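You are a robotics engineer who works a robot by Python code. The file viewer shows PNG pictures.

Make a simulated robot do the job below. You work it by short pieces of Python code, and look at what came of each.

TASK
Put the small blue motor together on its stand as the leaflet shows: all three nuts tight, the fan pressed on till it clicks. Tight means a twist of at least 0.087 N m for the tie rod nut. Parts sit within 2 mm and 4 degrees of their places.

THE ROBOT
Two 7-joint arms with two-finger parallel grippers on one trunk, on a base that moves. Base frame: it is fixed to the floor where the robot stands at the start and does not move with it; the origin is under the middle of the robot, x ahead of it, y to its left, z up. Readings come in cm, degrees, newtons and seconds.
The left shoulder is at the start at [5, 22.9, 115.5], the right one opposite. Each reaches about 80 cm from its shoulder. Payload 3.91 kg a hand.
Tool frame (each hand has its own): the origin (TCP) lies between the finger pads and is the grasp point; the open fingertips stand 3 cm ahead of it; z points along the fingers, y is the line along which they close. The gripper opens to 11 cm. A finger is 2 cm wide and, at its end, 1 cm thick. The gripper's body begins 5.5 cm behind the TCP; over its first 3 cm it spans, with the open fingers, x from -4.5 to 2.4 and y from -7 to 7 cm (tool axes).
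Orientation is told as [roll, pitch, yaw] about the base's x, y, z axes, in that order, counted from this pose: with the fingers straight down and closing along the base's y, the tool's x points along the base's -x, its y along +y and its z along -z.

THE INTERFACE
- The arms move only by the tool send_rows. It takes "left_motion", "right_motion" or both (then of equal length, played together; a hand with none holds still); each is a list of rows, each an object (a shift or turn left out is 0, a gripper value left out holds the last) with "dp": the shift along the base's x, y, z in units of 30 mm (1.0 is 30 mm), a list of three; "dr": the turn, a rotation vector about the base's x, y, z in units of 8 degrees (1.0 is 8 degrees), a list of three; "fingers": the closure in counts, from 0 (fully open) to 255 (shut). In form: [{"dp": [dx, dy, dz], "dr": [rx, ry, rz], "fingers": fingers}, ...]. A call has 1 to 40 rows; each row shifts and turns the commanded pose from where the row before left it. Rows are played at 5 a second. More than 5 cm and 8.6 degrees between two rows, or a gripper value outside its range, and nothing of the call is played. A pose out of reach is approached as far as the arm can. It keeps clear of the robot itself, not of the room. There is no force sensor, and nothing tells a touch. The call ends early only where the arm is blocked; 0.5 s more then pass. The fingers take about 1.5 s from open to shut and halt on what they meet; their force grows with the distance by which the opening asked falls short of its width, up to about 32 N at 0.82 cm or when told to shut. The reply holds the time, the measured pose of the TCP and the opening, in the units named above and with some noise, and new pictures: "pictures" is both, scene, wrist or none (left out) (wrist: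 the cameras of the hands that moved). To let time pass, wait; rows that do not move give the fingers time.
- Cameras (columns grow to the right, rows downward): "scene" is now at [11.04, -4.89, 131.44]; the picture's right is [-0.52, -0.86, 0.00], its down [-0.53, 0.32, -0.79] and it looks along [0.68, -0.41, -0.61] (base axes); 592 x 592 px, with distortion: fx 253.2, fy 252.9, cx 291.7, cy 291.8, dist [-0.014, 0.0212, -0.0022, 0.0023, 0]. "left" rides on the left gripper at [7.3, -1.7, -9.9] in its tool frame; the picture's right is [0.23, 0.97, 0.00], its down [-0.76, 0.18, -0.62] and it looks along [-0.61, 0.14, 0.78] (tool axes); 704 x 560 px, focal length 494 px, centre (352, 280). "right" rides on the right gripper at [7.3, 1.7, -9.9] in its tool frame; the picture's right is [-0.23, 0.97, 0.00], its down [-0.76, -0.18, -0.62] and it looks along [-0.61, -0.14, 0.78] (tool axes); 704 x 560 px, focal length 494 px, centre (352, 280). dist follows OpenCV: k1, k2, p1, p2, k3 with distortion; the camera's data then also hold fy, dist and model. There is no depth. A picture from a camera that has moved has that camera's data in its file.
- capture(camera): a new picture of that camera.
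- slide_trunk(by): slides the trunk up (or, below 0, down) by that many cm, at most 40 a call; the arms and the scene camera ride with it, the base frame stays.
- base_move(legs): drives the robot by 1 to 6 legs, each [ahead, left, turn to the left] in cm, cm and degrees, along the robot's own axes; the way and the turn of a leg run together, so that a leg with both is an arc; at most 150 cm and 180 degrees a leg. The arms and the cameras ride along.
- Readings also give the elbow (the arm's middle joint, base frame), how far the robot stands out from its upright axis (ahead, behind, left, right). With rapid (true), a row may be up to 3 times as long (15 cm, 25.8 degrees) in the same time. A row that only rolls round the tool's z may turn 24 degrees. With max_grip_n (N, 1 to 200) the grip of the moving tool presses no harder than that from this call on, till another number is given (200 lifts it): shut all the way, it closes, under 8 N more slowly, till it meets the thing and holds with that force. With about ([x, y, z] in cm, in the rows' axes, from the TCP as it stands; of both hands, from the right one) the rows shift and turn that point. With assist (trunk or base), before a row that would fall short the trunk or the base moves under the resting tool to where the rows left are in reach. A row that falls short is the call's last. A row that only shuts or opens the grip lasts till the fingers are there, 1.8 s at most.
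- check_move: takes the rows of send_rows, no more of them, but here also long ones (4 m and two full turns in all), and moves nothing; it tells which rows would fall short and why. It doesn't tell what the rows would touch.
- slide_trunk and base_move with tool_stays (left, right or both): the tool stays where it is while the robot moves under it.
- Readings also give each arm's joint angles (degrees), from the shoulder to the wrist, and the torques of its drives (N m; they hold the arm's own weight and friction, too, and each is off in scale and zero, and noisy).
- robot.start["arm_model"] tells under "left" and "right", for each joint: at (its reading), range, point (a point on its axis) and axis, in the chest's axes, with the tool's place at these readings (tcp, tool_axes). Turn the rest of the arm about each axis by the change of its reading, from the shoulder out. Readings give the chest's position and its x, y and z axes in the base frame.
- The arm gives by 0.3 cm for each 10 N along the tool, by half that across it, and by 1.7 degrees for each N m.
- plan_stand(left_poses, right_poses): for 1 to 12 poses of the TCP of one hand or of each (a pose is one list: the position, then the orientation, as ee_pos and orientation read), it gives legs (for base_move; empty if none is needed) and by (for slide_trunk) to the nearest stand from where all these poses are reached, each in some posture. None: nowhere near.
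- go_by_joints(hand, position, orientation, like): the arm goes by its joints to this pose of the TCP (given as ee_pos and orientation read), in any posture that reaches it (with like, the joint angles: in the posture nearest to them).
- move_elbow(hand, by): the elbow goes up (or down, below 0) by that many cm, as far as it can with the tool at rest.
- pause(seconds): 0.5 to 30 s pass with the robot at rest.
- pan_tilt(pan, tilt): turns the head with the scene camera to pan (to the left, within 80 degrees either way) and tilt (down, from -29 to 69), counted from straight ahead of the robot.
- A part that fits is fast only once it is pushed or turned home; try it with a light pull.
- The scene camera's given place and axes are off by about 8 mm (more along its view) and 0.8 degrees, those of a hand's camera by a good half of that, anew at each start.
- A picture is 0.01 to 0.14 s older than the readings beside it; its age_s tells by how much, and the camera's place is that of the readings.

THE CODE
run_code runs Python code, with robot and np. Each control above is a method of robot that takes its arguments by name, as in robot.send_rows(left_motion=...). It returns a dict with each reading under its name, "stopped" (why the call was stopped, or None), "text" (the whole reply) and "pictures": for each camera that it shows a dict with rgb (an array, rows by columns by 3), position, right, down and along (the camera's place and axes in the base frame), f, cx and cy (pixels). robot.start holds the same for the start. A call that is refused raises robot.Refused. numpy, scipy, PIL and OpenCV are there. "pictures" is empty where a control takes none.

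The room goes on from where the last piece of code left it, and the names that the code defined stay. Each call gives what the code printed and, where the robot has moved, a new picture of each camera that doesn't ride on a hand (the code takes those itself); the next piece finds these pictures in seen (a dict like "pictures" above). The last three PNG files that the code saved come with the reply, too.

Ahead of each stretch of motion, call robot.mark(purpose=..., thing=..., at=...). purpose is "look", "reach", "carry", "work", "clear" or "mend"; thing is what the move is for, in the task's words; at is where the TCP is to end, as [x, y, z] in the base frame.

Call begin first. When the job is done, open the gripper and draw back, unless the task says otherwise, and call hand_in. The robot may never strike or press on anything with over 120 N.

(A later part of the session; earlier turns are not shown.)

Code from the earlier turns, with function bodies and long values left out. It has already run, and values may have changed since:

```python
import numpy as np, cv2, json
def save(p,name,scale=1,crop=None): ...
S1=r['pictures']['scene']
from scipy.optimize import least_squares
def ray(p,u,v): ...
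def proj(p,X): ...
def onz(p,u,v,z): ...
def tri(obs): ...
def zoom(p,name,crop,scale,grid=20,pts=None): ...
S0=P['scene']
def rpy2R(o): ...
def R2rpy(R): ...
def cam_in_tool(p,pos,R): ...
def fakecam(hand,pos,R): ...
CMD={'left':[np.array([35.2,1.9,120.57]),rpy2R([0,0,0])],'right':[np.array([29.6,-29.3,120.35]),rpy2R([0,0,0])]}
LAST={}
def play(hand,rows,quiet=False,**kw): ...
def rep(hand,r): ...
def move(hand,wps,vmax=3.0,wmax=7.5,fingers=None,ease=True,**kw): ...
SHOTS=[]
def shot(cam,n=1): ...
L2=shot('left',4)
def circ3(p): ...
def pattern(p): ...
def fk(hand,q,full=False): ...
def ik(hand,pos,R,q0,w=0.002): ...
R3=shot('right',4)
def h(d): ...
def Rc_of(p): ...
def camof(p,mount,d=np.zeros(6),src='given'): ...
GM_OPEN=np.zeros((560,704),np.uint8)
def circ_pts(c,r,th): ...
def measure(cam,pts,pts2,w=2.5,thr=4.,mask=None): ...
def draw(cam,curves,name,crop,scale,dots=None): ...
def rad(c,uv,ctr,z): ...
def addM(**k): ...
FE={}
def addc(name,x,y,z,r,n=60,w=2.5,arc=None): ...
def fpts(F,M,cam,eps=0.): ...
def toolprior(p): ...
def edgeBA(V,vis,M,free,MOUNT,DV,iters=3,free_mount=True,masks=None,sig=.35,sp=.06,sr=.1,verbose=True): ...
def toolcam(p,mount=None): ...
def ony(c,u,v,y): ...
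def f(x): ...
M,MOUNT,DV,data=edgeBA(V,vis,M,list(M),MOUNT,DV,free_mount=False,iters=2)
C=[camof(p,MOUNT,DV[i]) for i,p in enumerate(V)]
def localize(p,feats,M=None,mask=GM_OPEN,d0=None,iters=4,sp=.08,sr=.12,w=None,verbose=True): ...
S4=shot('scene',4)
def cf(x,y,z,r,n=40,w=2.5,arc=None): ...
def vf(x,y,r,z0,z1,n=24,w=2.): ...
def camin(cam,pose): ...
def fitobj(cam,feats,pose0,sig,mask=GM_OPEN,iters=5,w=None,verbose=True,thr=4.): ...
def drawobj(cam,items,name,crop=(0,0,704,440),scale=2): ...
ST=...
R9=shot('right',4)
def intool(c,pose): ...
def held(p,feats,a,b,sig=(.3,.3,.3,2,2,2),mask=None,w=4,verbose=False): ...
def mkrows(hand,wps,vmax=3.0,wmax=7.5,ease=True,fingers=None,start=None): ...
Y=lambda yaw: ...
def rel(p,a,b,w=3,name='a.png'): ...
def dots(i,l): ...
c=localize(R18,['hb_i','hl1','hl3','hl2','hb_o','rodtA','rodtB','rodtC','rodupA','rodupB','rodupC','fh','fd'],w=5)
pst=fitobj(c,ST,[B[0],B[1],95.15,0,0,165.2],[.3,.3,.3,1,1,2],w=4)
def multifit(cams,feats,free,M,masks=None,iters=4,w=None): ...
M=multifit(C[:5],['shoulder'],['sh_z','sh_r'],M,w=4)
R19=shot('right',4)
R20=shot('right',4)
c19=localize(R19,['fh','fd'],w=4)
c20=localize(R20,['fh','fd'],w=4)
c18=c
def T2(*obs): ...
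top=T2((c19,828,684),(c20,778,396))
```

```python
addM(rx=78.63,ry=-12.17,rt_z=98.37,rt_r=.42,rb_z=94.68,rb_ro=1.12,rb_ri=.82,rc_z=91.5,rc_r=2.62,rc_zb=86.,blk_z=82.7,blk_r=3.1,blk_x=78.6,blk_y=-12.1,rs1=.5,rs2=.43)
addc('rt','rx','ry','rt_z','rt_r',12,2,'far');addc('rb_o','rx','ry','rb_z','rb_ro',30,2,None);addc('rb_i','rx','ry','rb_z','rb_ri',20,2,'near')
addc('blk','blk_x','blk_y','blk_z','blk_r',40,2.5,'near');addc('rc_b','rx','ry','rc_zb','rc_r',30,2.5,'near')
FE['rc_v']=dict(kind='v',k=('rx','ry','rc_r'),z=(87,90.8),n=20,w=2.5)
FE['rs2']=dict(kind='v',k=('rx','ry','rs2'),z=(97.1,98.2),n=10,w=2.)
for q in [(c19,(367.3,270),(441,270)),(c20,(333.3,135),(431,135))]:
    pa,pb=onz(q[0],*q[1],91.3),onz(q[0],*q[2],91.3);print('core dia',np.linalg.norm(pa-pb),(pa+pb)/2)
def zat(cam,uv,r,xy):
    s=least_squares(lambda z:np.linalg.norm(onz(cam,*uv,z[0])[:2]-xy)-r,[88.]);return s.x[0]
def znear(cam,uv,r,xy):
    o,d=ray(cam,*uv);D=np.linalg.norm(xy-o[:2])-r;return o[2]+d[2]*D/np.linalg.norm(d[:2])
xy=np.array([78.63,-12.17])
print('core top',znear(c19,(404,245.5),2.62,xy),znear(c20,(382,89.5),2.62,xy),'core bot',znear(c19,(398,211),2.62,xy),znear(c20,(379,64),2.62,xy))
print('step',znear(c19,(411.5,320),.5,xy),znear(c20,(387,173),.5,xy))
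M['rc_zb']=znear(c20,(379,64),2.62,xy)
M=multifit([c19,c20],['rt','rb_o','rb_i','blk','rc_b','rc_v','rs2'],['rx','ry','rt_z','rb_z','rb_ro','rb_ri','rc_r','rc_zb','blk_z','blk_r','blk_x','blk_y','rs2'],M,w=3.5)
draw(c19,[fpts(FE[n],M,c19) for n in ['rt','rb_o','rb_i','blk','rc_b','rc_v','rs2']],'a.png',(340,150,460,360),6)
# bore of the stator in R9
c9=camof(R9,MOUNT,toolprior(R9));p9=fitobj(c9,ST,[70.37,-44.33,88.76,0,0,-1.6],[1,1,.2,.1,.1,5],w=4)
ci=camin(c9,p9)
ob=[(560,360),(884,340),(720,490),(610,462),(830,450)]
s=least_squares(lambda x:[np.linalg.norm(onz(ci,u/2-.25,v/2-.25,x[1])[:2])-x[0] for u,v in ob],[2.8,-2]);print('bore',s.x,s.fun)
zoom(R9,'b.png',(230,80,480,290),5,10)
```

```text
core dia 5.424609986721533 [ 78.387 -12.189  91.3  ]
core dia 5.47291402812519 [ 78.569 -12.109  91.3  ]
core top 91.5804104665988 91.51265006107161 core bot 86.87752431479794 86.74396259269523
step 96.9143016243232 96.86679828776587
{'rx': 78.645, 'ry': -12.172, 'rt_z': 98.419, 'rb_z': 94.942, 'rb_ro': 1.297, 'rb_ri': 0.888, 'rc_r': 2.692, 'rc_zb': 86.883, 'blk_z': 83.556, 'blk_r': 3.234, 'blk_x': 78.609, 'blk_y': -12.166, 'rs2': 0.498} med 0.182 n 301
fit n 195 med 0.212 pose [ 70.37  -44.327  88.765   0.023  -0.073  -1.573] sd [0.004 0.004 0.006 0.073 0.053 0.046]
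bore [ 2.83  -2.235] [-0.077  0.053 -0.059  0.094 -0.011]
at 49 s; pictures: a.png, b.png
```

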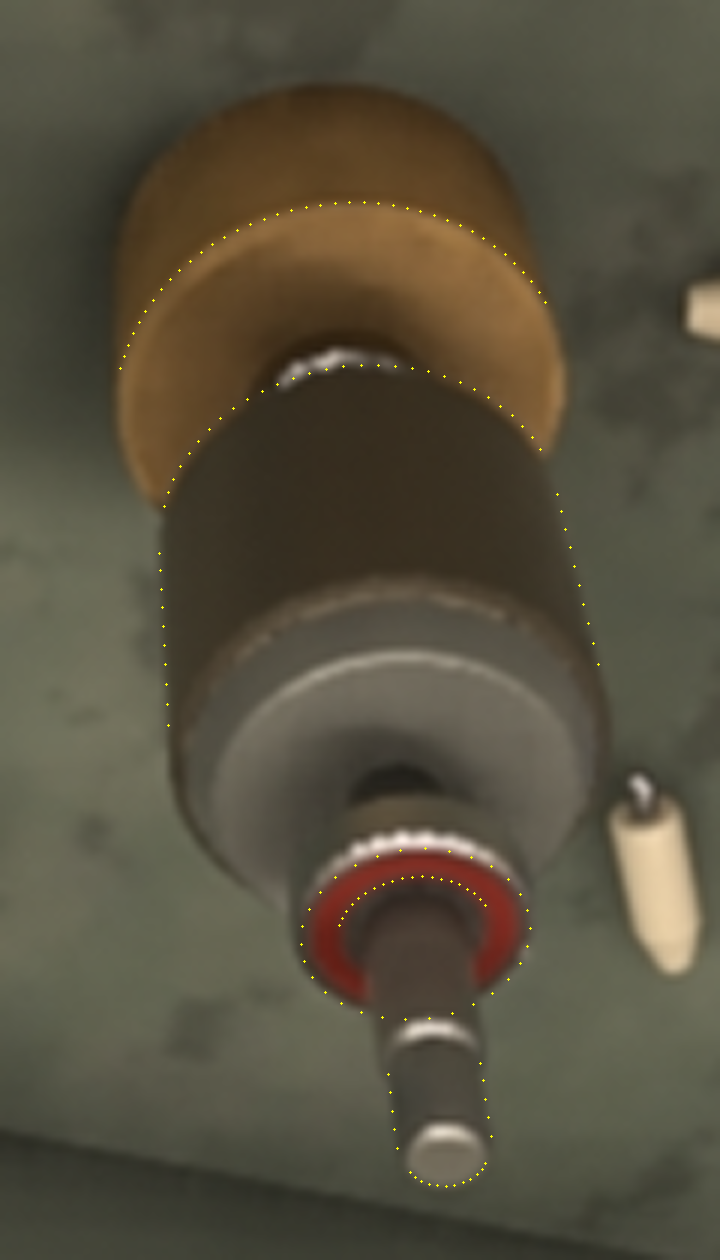

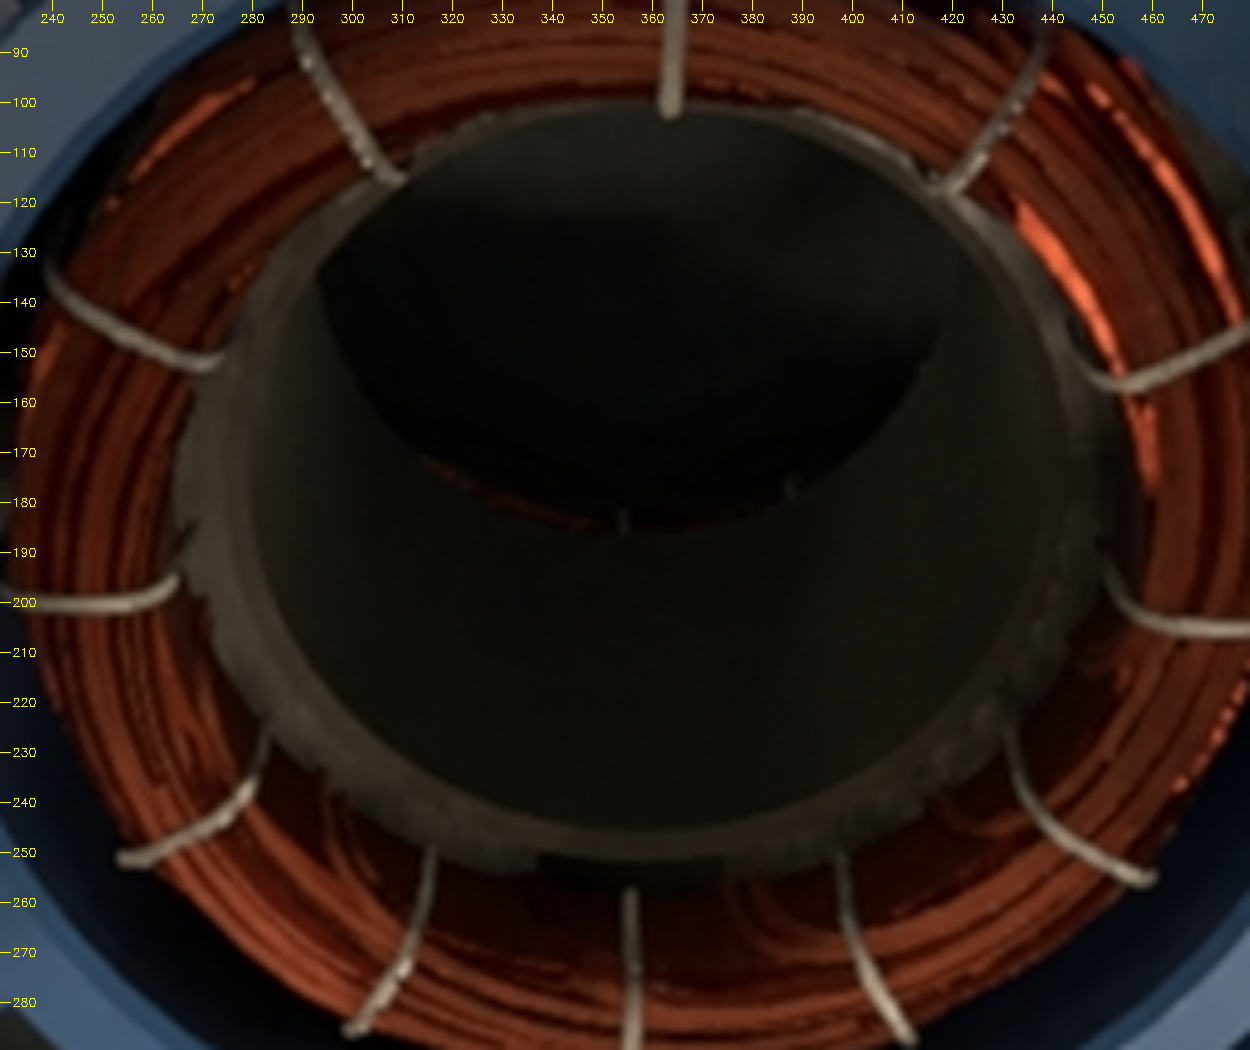

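```python
FC=lambda w:255*(1-w/11.)
def gmask(op):
    tc=toolcam(R3);m=np.zeros((560,704),np.uint8)
    cv2.fillPoly(m,[np.array([(0,410),(158,406),(704,320),(704,560),(0,560)],np.int32)],1)
    for sg in(1,-1):
        for (z0,z1,th,hw) in((.3,3.08,1.05,1.0),(-5.5,.8,1.75,1.15)):
            pts=np.array([[x,sg*(op/2+y),z] for x in(-hw,hw) for y in(-.03,th) for z in(z0,z1)])
            cv2.fillConvexPoly(m,cv2.convexHull(proj(tc,pts).astype(np.float32)).astype(np.int32),1)
    return cv2.dilate(m,np.ones((3,3),np.uint8))
robot.mark(purpose="reach", thing="rotor", at=[78.7,-12.1,98.3])
move('right',[([78.75,-12.1,104],Y(-14)),([78.75,-12.1,102.2],None)],vmax=2.5,fingers=FC(5))
R21=shot('right',4);c=camof(R21,MOUNT,toolprior(R21))
zt=M['rt_z']
RO=[cf(0,0,0,.42,12,2,'far'),cf(0,0,M['rb_z']-zt,M['rb_ro'],30,2),cf(0,0,M['rb_z']-zt,M['rb_ri'],20,2,'near'),cf(0,0,M['rc_zb']-zt,M['rc_r'],30,2.5,'near'),vf(0,0,M['rc_r'],87-zt,91-zt,20,2.5),vf(0,0,M['rs2'],97.1-zt,98.2-zt,10)]
pr=fitobj(c,RO,[M['rx'],M['ry'],zt,0,0,0],[1,1,.15,.3,.3,.001],mask=gmask(5),w=6);print(c['tool'][0],intool(c,pr)[0])
c2=dict(c);c2['rgb']=(c['rgb']*(1-.3*gmask(LAST['r']['right_opening'])[...,None])).astype(np.uint8)
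drawobj(c2,[(RO,pr)],'a.png',(180,0,530,330),3.5)
```

```text
t 50.4 cmd [ 78.75 -12.1  102.2 ] [  0.   0. -14.] | meas [78.78, -12.09, 102.19] [0.1, -0.1, -13.8] open 4.95 
   q [96.5, -10.5, -89.6, 35.5, -85.6, 94.6, -134.3] tau [15.24, 1.25, 3.8, -0.16, -0.05, -0.13, 0.05] elb [51.93, -26.06, 118.81] chest [22.15, -2.69, 115.15]
fit n 103 med 0.24 pose [ 78.674 -12.176  98.418  -0.092  -0.1    -0.   ] sd [0.029 0.015 0.057 0.075 0.111 0.001]
[ 78.706 -12.085 102.133] [ 0.014 -0.107  3.715]
at 50 s; pictures: scene, a.png
```

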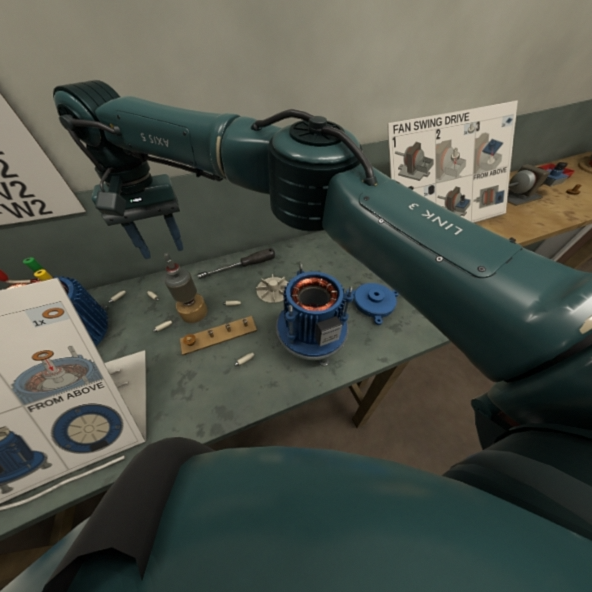

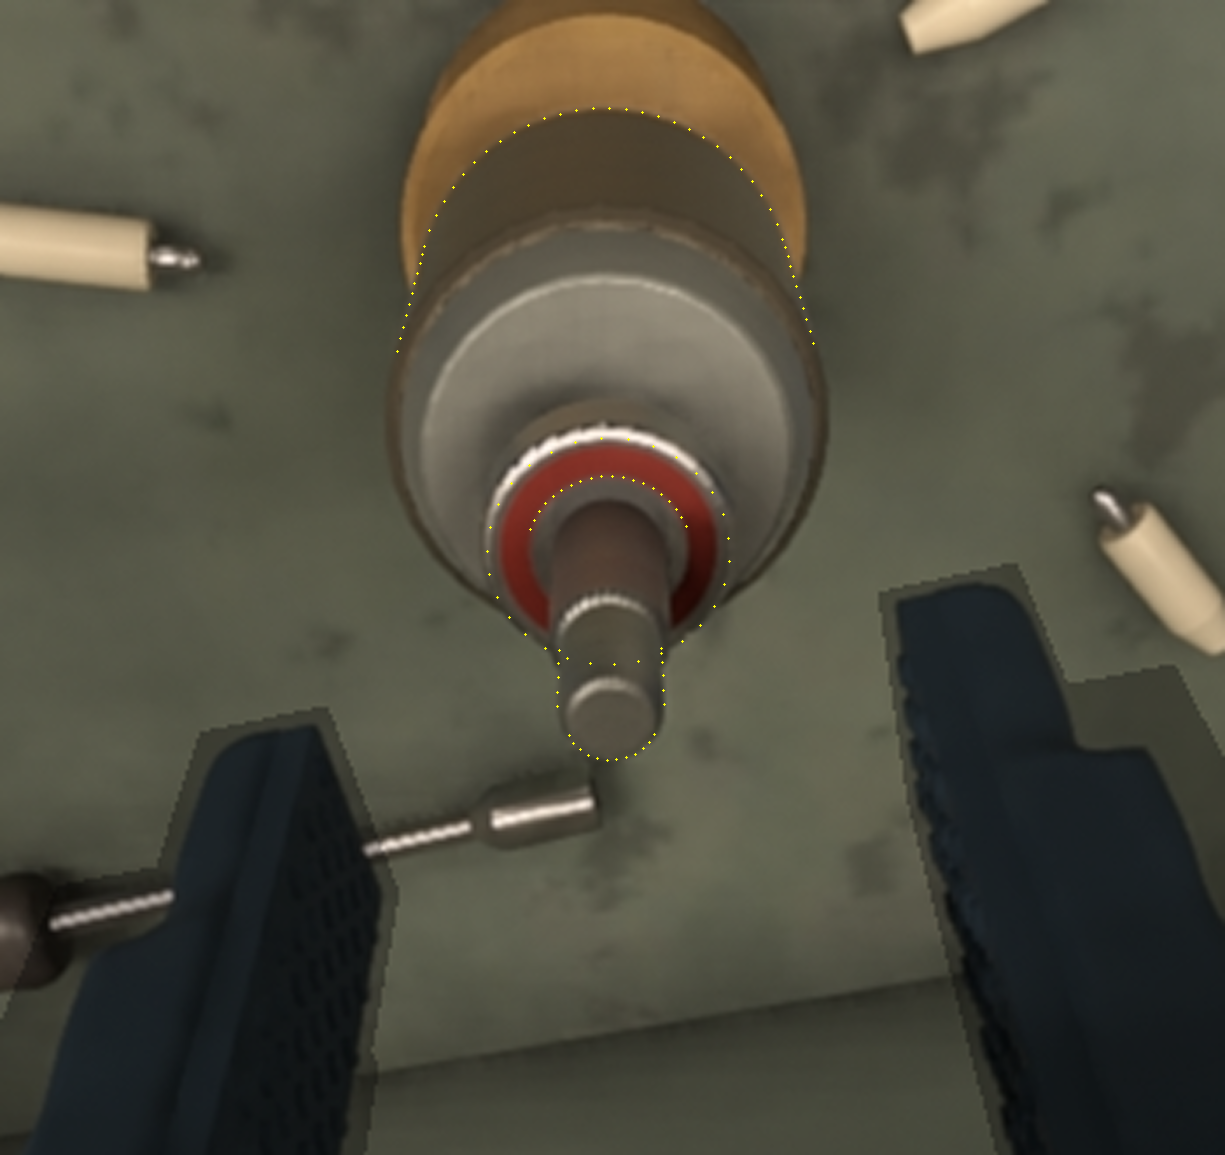

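```python
p=CMD['right'][0].copy()
move('right',[(p+[-.035,-.095,-1.2],None),(p+[-.035,-.095,-3.75],None)],vmax=1.5,fingers=FC(2.5))
r=play('right',[{'fingers':255}])
R22=shot('right',3)
a,b,pp,c=held(R22,RO,np.array([0,0,-.03]),np.diag([1,-1,-1.]),sig=(.3,.3,.15,.5,.5,.001),mask=gmask(r['right_opening']),w=4,verbose=True);print(a,b[:,2])
drawobj(c,[(RO,pp)],'a.png',(180,0,530,330),3)
if r['right_opening']>.8:
    robot.mark(purpose="carry", thing="rotor", at=[55.6,-30.85,100.2])
    p=CMD['right'][0].copy()
    move('right',[(p+[-.05,0,5.0],None)],vmax=1.2,ease=2)
    R23=shot('right',3)
    a,b,pp,c=held(R23,RO,a,b,sig=(.3,.3,.15,1,1,.001),mask=gmask(r['right_opening']),w=4,verbose=True);print(a,b[:,2])
    drawobj(c,[(RO,pp)],'b.png',(180,0,530,330),3)
    S5=shot('scene',4);zoom(S5,'c.png',(130,200,240,330),8,10)
```

```text
t 51.5 cmd [ 78.715 -12.195  98.45 ] [  0.   0. -14.] | meas [78.88, -12.34, 98.51] [0.1, -0.1, -13.9] open 2.48 
   q [92.9, -9.2, -91.1, 37.8, -87.0, 91.1, -133.4] tau [15.22, 0.75, 3.89, 0.07, -0.06, -0.12, 0.05] elb [52.28, -26.82, 116.62] chest [22.15, -2.68, 115.15]
t 52.3 cmd [ 78.715 -12.195  98.45 ] [  0.   0. -14.] | meas [78.88, -12.3, 98.5] [0.2, -0.1, -13.8] open 1.16 
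   q [92.8, -9.2, -91.1, 37.9, -87.0, 91.1, -133.4] tau [15.53, 1.33, 3.86, -0.03, -0.14, 0.11, 0.01] elb [52.49, -27.11, 116.95] chest [22.15, -2.67, 115.15]
fit n 74 med 0.251 pose [ 78.591 -12.295  98.434   0.277  -0.226 166.031] sd [0.029 0.017 0.044 0.09  0.119 0.001]
[ 0.076 -0.044 -0.035] [ 0.001 -0.004 -1.   ]
t 54.0 cmd [ 78.665 -12.195 103.45 ] [  0.   0. -14.] | meas [78.73, -12.27, 103.28] [0.1, 0.0, -13.8] open 1.15 
   q [97.6, -10.1, -89.1, 35.8, -85.2, 95.7, -134.3] tau [18.1, 1.62, 4.79, -0.13, 0.02, 0.01, 0.05] elb [51.98, -26.11, 119.12] chest [22.19, -2.67, 115.15]
fit n 68 med 0.231 pose [ 78.578 -12.231 103.473   0.171  -0.355 166.076] sd [0.03  0.018 0.044 0.103 0.122 0.001]
[ 0.094 -0.042 -0.056] [ 0.004 -0.003 -1.   ]
at 54 s; pictures: scene, a.png, b.png, c.png
```

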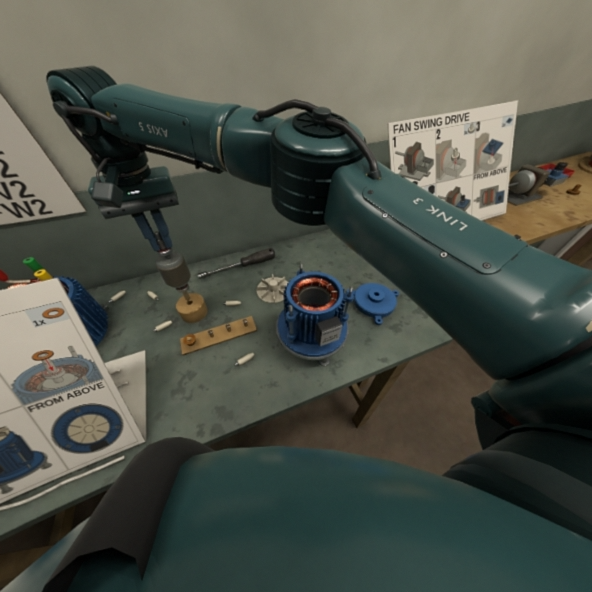

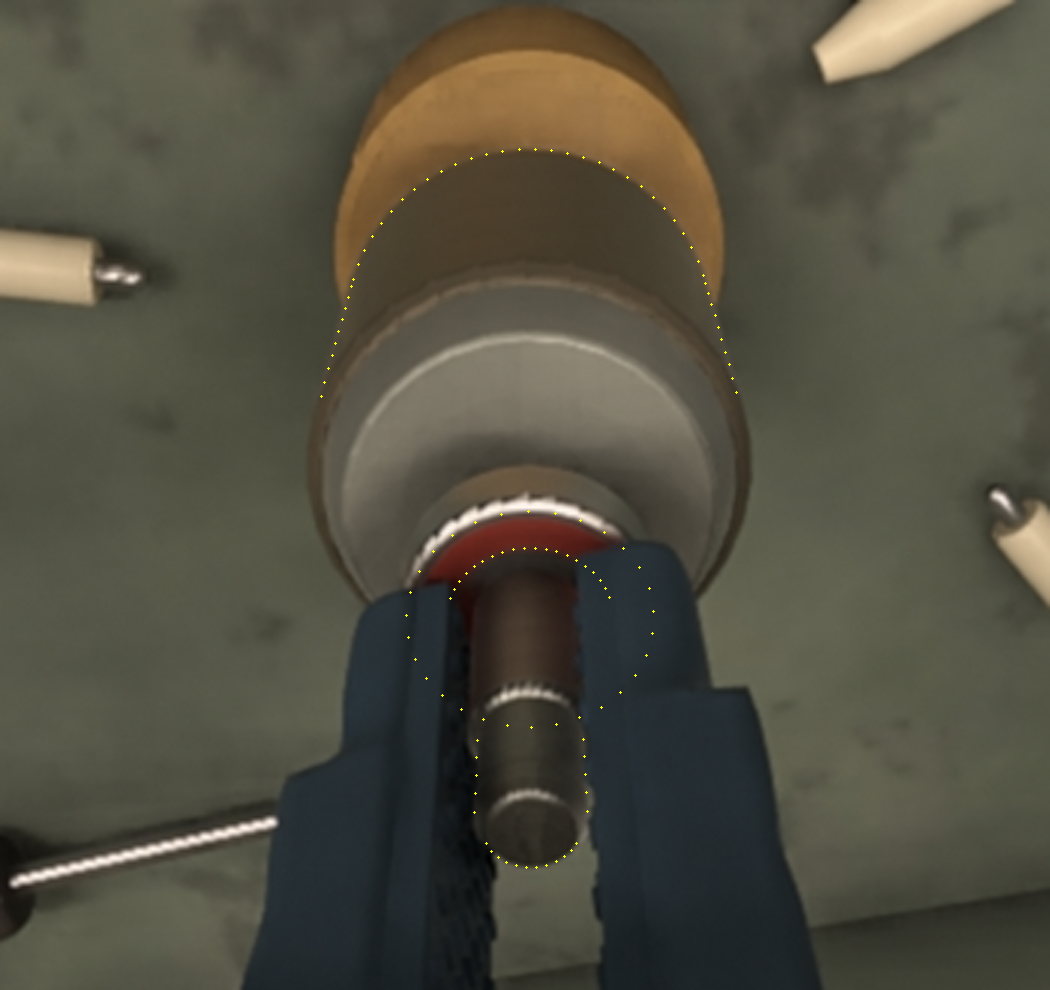

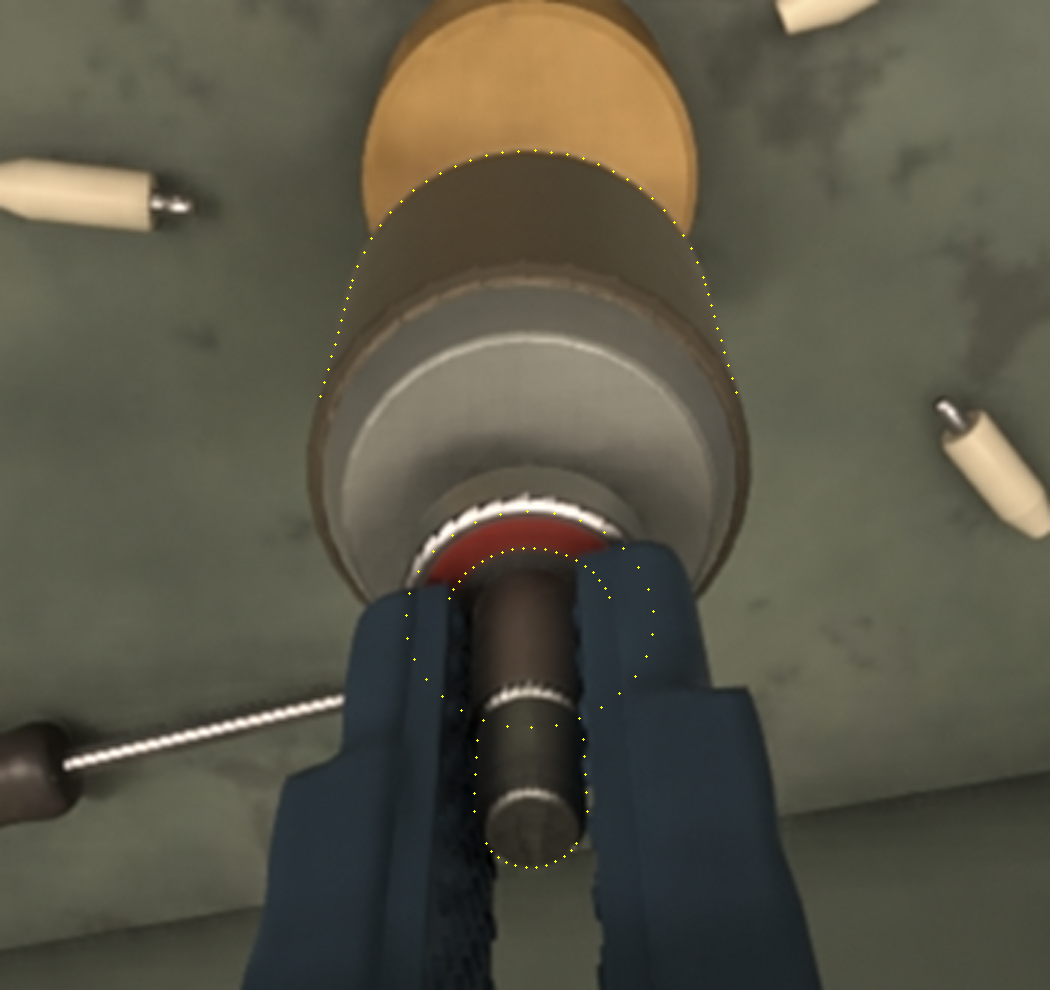

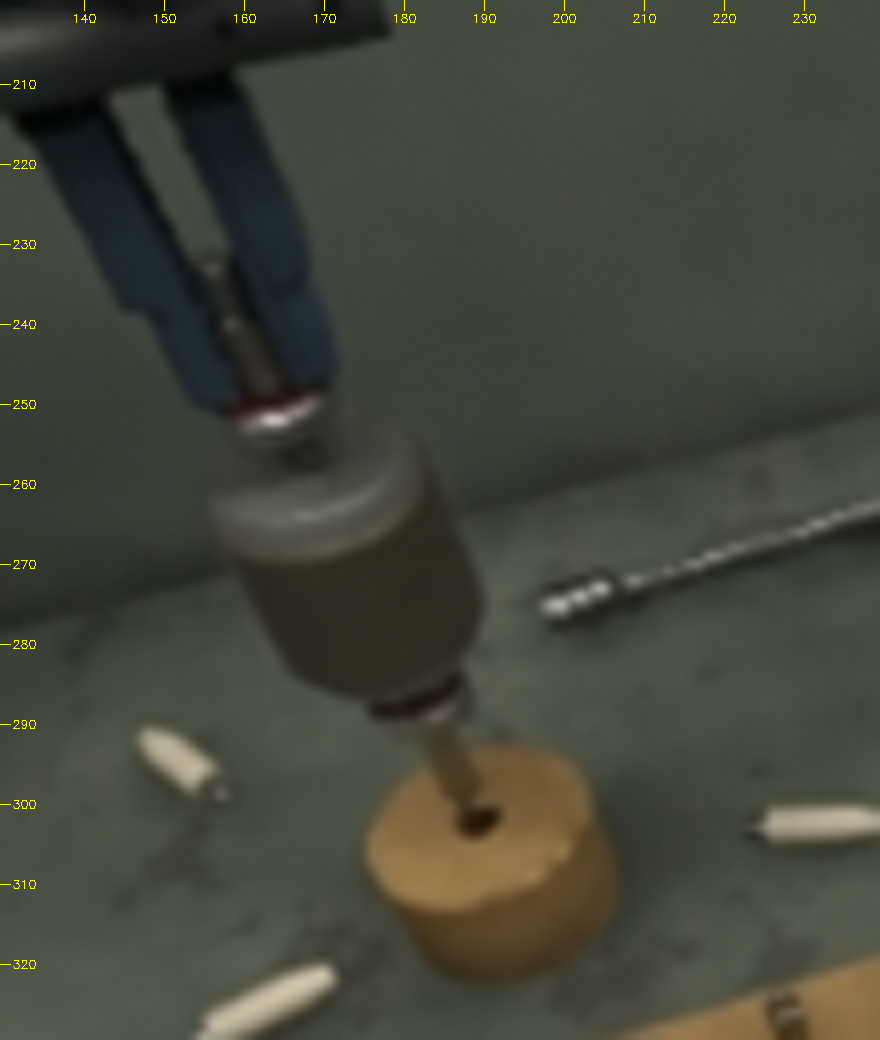

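```python
wps=[([74.5,-15.5,110],None),([66,-22.5,115.6],None),([58,-29,115.8],None),([55.75,-30.83,114.8],None),([55.75,-30.83,108.0],None)]
rows=mkrows('right',wps,vmax=2.2,ease=2);print(len(rows),robot.check_move(right_motion=rows)['text'])
play('right',rows)
R24=shot('right',4);MR=gmask(1.15)
a,b,pp,c=held(R24,RO,a,b,sig=(.3,.3,.15,1,1,.001),mask=MR,w=4,verbose=True);print(a,b[:,2])
MR2=MR.copy();cv2.fillPoly(MR2,[np.array([(350,46),(385,52),(410,72),(425,110),(434,160),(420,215),(295,215),(278,160),(286,110),(298,75),(320,55)],np.int32)],1)
ps=fitobj(c,ST,pst,[.5,.5,.1,.1,.1,1],mask=MR2,w=5)
drawobj(c,[(RO,pp),(ST,ps,(0,255,255))],'a.png')
```

```text
21 every row is in reach
t 58.6 cmd [ 55.75 -30.83 108.  ] [  0.   0. -14.] | meas [55.84, -30.84, 107.93] [0.1, 0.0, -13.9] open 1.15 
   q [109.5, 49.5, -91.0, 113.9, -72.7, 97.3, -115.0] tau [12.43, -1.39, 7.53, -2.29, 0.07, 0.1, -0.01] elb [35.68, -53.0, 122.68] chest [22.29, -2.71, 115.3]
fit n 65 med 0.193 pose [ 55.545 -30.724 108.343  -0.147  -0.627 166.025] sd [0.03  0.024 0.053 0.133 0.123 0.001]
[ 0.262  0.008 -0.368] [ 0.01   0.001 -1.   ]
fit n 100 med 0.263 pose [ 55.722 -30.937  95.307   0.076   0.443 165.187] sd [0.007 0.005 0.018 0.096 0.097 0.089]
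at 59 s; pictures: scene, a.png
```

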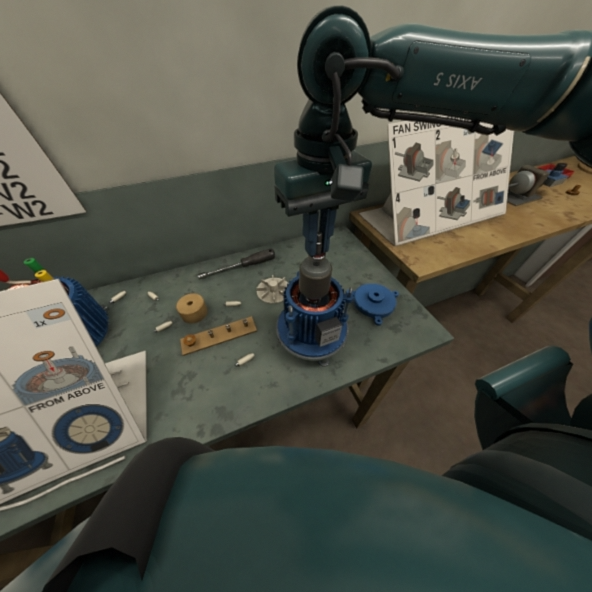

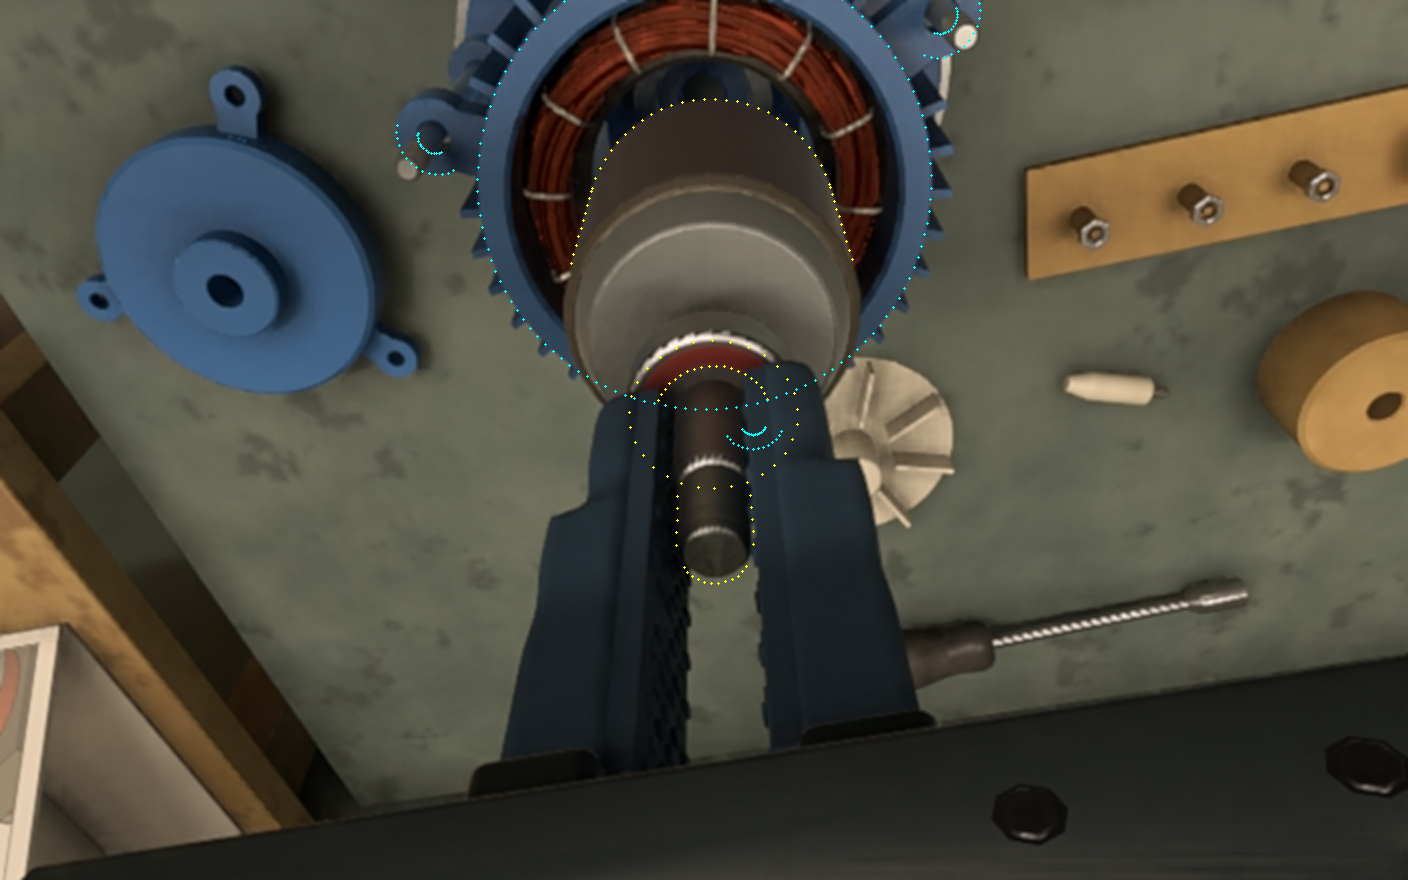

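```python
a0=np.array([0.07,-.04,-.03]);b0=np.diag([1,-1,-1.])
for p_ in (R22,R23,R24):
    a,b,pp,c=held(p_,RO,a0,b0,sig=(.3,.3,.01,1,1,.001),mask=MR,w=2.5,verbose=True);print(a,b[:,2],'core bottom in tool',a+b@[0,0,M['rc_zb']-zt],'tip',a+b@[0,0,-18.3])
def rotor_off(p,a,b,ps0):
    c=camof(p,MOUNT,toolprior(p));ps=fitobj(c,ST,ps0,[.5,.5,.1,.1,.1,1],mask=MR2,w=5)
    tp,tR=c['tool']
    for nm,z in (('top',0),('core bottom',M['rc_zb']-zt),('tip',-18.3)):
        q=tp+tR@(a+b@[0,0,z]);print(nm,q-[ps[0],ps[1],0])
    return ps,c
ps,c=rotor_off(R24,a,b,pst)
im=np.hstack([x['rgb'][30:300,270:440] for x in (R23,R24)]);save(im,'a.png',4)
```

```text
fit n 74 med 0.243 pose [ 78.594 -12.297  98.428   0.29   -0.218 166.031] sd [0.009 0.013 0.01  0.082 0.061 0.001]
[ 0.073 -0.045 -0.03 ] [ 0.001 -0.005 -1.   ] core bottom in tool [ 0.066  0.008 11.505] tip [ 0.062  0.039 18.27 ]
fit n 68 med 0.213 pose [ 78.596 -12.234 103.448   0.174  -0.284 166.076] sd [0.01  0.015 0.01  0.096 0.065 0.001]
[ 0.076 -0.041 -0.031] [ 0.002 -0.003 -1.   ] core bottom in tool [ 0.047 -0.005 11.505] tip [ 0.03   0.017 18.269]
fit n 69 med 0.317 pose [ 55.718 -30.817 108.006   0.291  -0.153 166.025] sd [0.009 0.015 0.01  0.095 0.072 0.001]
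[ 0.072 -0.041 -0.03 ] [ 0.    -0.005 -1.   ] core bottom in tool [ 0.072  0.013 11.505] tip [ 0.072  0.045 18.27 ]
fit n 100 med 0.263 pose [ 55.722 -30.937  95.307   0.076   0.443 165.187] sd [0.007 0.005 0.018 0.096 0.097 0.089]
top [ -0.004   0.12  108.006]
core bottom [ 0.027  0.179 96.47 ]
tip [ 0.045  0.213 89.706]
at 59 s; pictures: a.png
```

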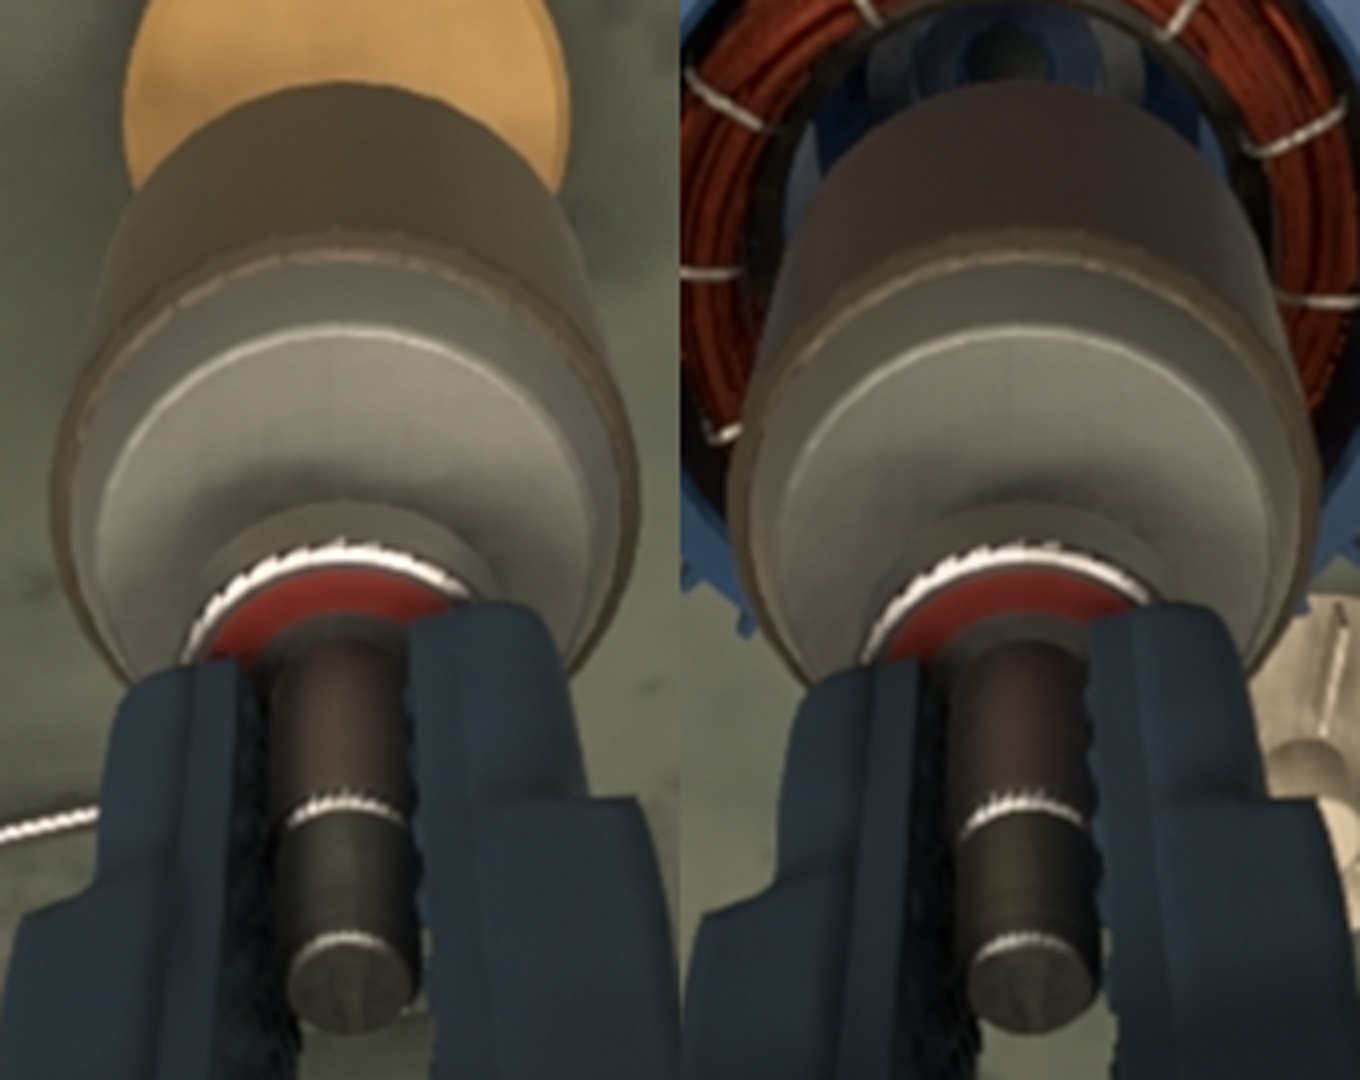

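```python
p=CMD['right'][0].copy()
move('right',[(p+[-.06,-.16,-1.4],None),(p+[-.06,-.16,-2.9],None)],vmax=.8)
R25=shot('right',4)
ps,c=rotor_off(R25,a,b,ps)
drawobj(c,[(ST,ps,(0,255,255))],'a.png')
```

```text
t 59.9 cmd [ 55.69 -30.99 105.1 ] [  0.   0. -14.] | meas [55.73, -31.1, 105.05] [0.1, 0.0, -13.8] open 1.15 
   q [106.2, 50.8, -92.5, 116.0, -76.4, 94.5, -114.9] tau [11.68, -0.8, 7.27, -1.67, 0.02, -0.06, -0.03] elb [35.46, -53.19, 121.06] chest [22.29, -2.71, 115.3]
fit n 110 med 0.237 pose [ 55.7   -30.907  95.312   0.093   0.456 165.146] sd [0.006 0.005 0.013 0.092 0.094 0.087]
top [ -0.08   -0.169 105.067]
core bottom [-0.055 -0.102 93.531]
tip [-0.04  -0.062 86.767]
at 60 s; pictures: scene, a.png
```

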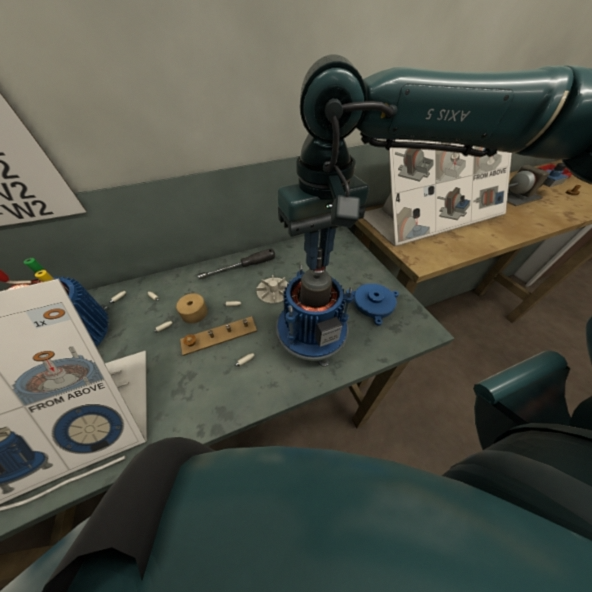

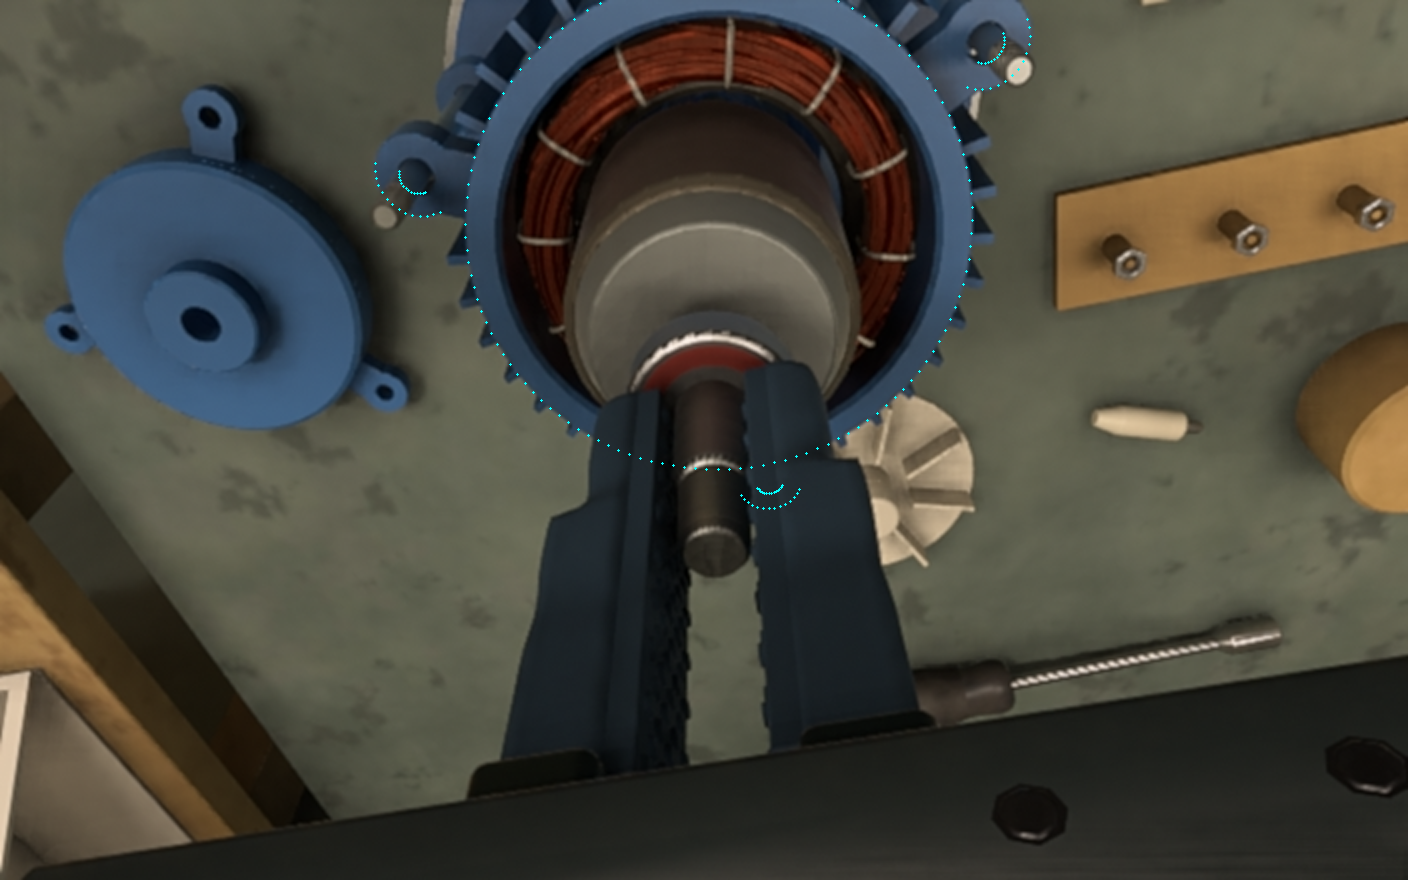

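```python
p=CMD['right'][0].copy()
r=move('right',[(p+[.0,.08,-.5],None),(p+[.0,.09,-3.2],None)],vmax=.5)
R26=shot('right',3);ps,c=rotor_off(R26,a,b,ps)
if r['right_ee_pos'][2]-CMD['right'][0][2]<.2:
    r=move('right',[(p+[.0,.09,-5.15],None)],vmax=.4)
    R27=shot('right',3);ps,c=rotor_off(R27,a,b,ps)
a_,b_,pp,c=held(SHOTS[-1],RO,a0,b0,sig=(.3,.3,.01,1,1,.001),mask=MR,w=2.5,verbose=True);print(a_,b_[:,2])
drawobj(c,[(ST,ps,(0,255,255)),(RO,pp)],'a.png')
```

```text
t 61.8 cmd [ 55.69 -30.9  101.9 ] [  0.   0. -14.] | meas [55.94, -30.95, 101.95] [0.1, 0.0, -13.9] open 1.15 
   q [103.8, 50.9, -95.5, 117.4, -79.9, 90.6, -114.3] tau [12.01, -1.53, 7.36, -1.46, 0.04, 0.02, 0.0] elb [35.83, -53.29, 120.22] chest [22.29, -2.72, 115.28]
fit n 121 med 0.237 pose [ 55.68  -30.905  95.322   0.09    0.447 165.085] sd [0.004 0.004 0.011 0.088 0.088 0.076]
top [ -0.035  -0.036 101.919]
core bottom [-0.007  0.052 90.383]
tip [ 0.01   0.103 83.619]
t 63.2 cmd [ 55.69 -30.9   99.95] [  0.   0. -14.] | meas [55.8, -30.89, 99.87] [0.1, -0.1, -13.9] open 1.15 
   q [101.6, 51.2, -96.6, 118.1, -82.5, 88.7, -114.1] tau [11.81, -1.22, 7.69, -0.92, 0.07, -0.03, -0.01] elb [35.74, -53.64, 119.37] chest [22.29, -2.72, 115.28]
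fit n 125 med 0.232 pose [ 55.648 -30.964  95.276   0.067   0.436 165.131] sd [0.004 0.003 0.009 0.083 0.082 0.072]
top [-0.075 -0.073 99.928]
core bottom [-0.047 -0.006 88.392]
tip [-0.031  0.033 81.628]
fit n 62 med 0.588 pose [ 55.637 -31.05   99.929   0.396   1.042 165.963] sd [0.012 0.019 0.01  0.134 0.09  0.001]
[ 0.007 -0.038 -0.031] [-0.02  -0.001 -1.   ]
at 63 s; pictures: scene, a.png
```

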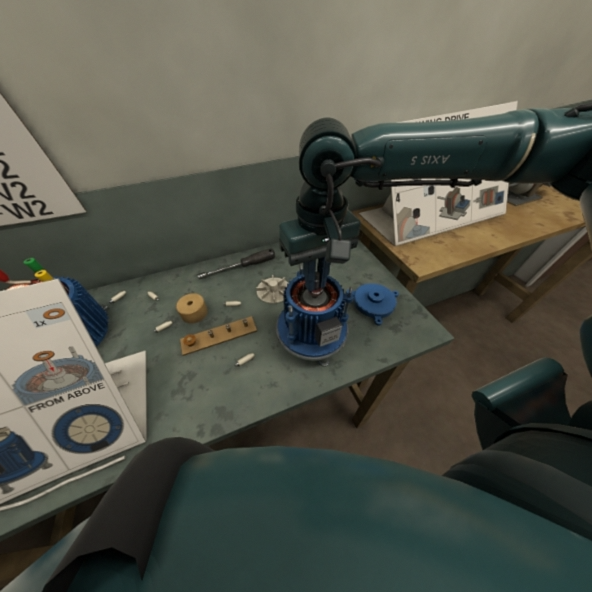

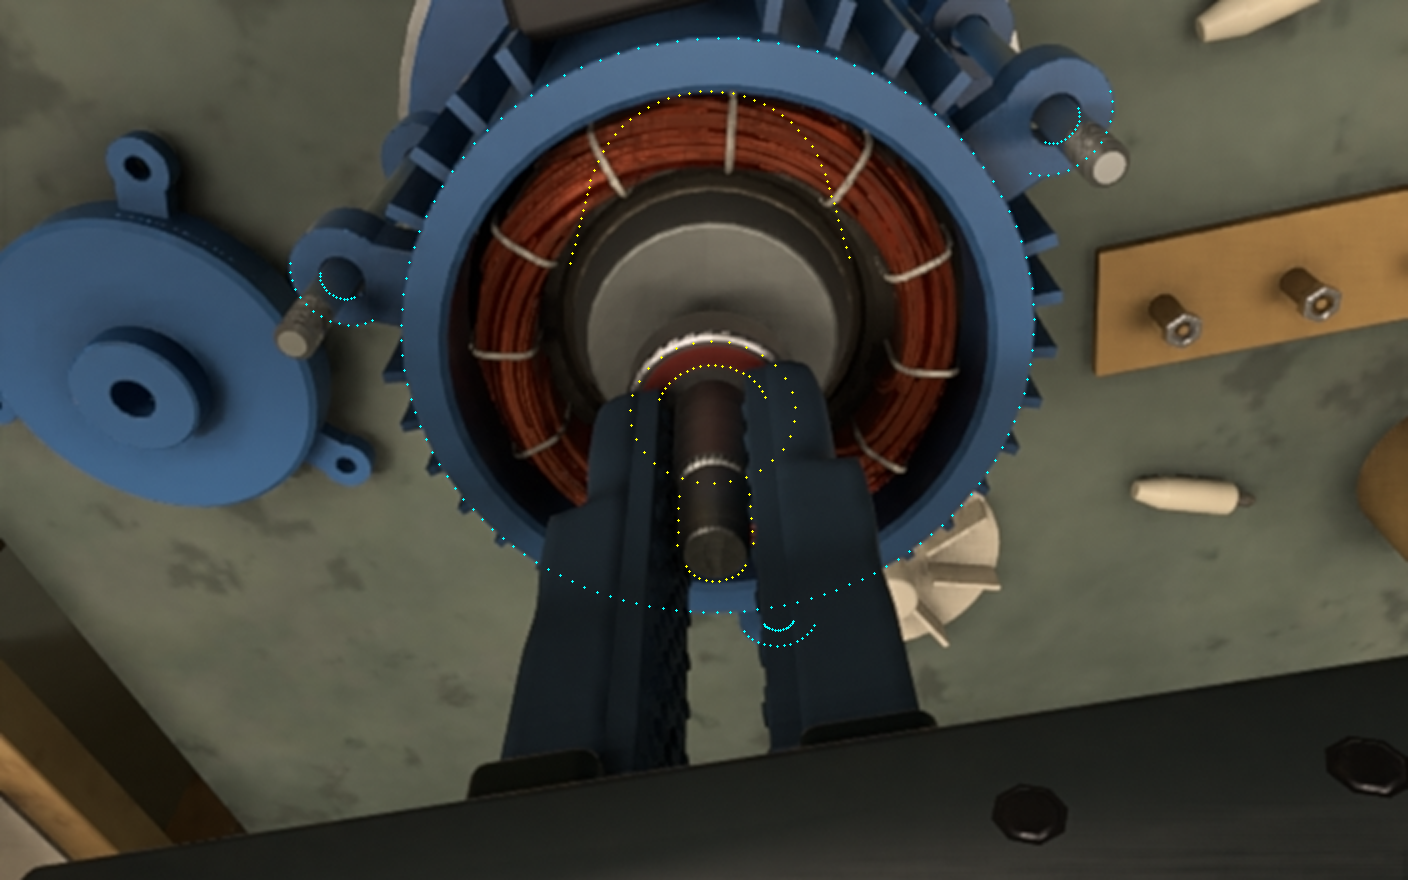

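```python
robot.mark(purpose="work", thing="rotor", at=[55.7,-30.9,99.4])
for i in range(3):
    r=move('right',[(CMD['right'][0]+[0,0,-.4],None)],vmax=.2,ease=0)
    if r['right_ee_pos'][2]-CMD['right'][0][2]>.3 or r['right_joint torques'][2]<3: break
R28=shot('right',3);ps,c=rotor_off(R28,a,b,ps)
print('tool z over rim',-camin(c,ps)['position'][2]*0+ (c['tool'][0][2]-ps[2]))
im=np.hstack([x['rgb'][30:300,270:440] for x in (R27,R28)]);save(im,'a.png',4)
```

```text
t 63.9 cmd [ 55.69 -30.9   99.55] [  0.   0. -14.] | meas [55.85, -30.96, 99.88] [0.0, 0.0, -13.9] open 1.15 
   q [101.3, 51.1, -96.7, 117.9, -82.7, 88.6, -114.2] tau [8.83, -1.36, 5.05, -0.9, -0.24, -0.08, 0.06] elb [35.91, -53.46, 119.31] chest [22.24, -2.67, 115.3]
fit n 122 med 0.25 pose [ 55.663 -30.896  95.152   0.081   0.421 165.192] sd [0.004 0.004 0.009 0.084 0.084 0.077]
top [-0.049 -0.05  99.684]
core bottom [-0.035  0.009 88.149]
tip [-0.027  0.043 81.385]
tool z over rim 4.502117712570296
at 64 s; pictures: scene, a.png
```

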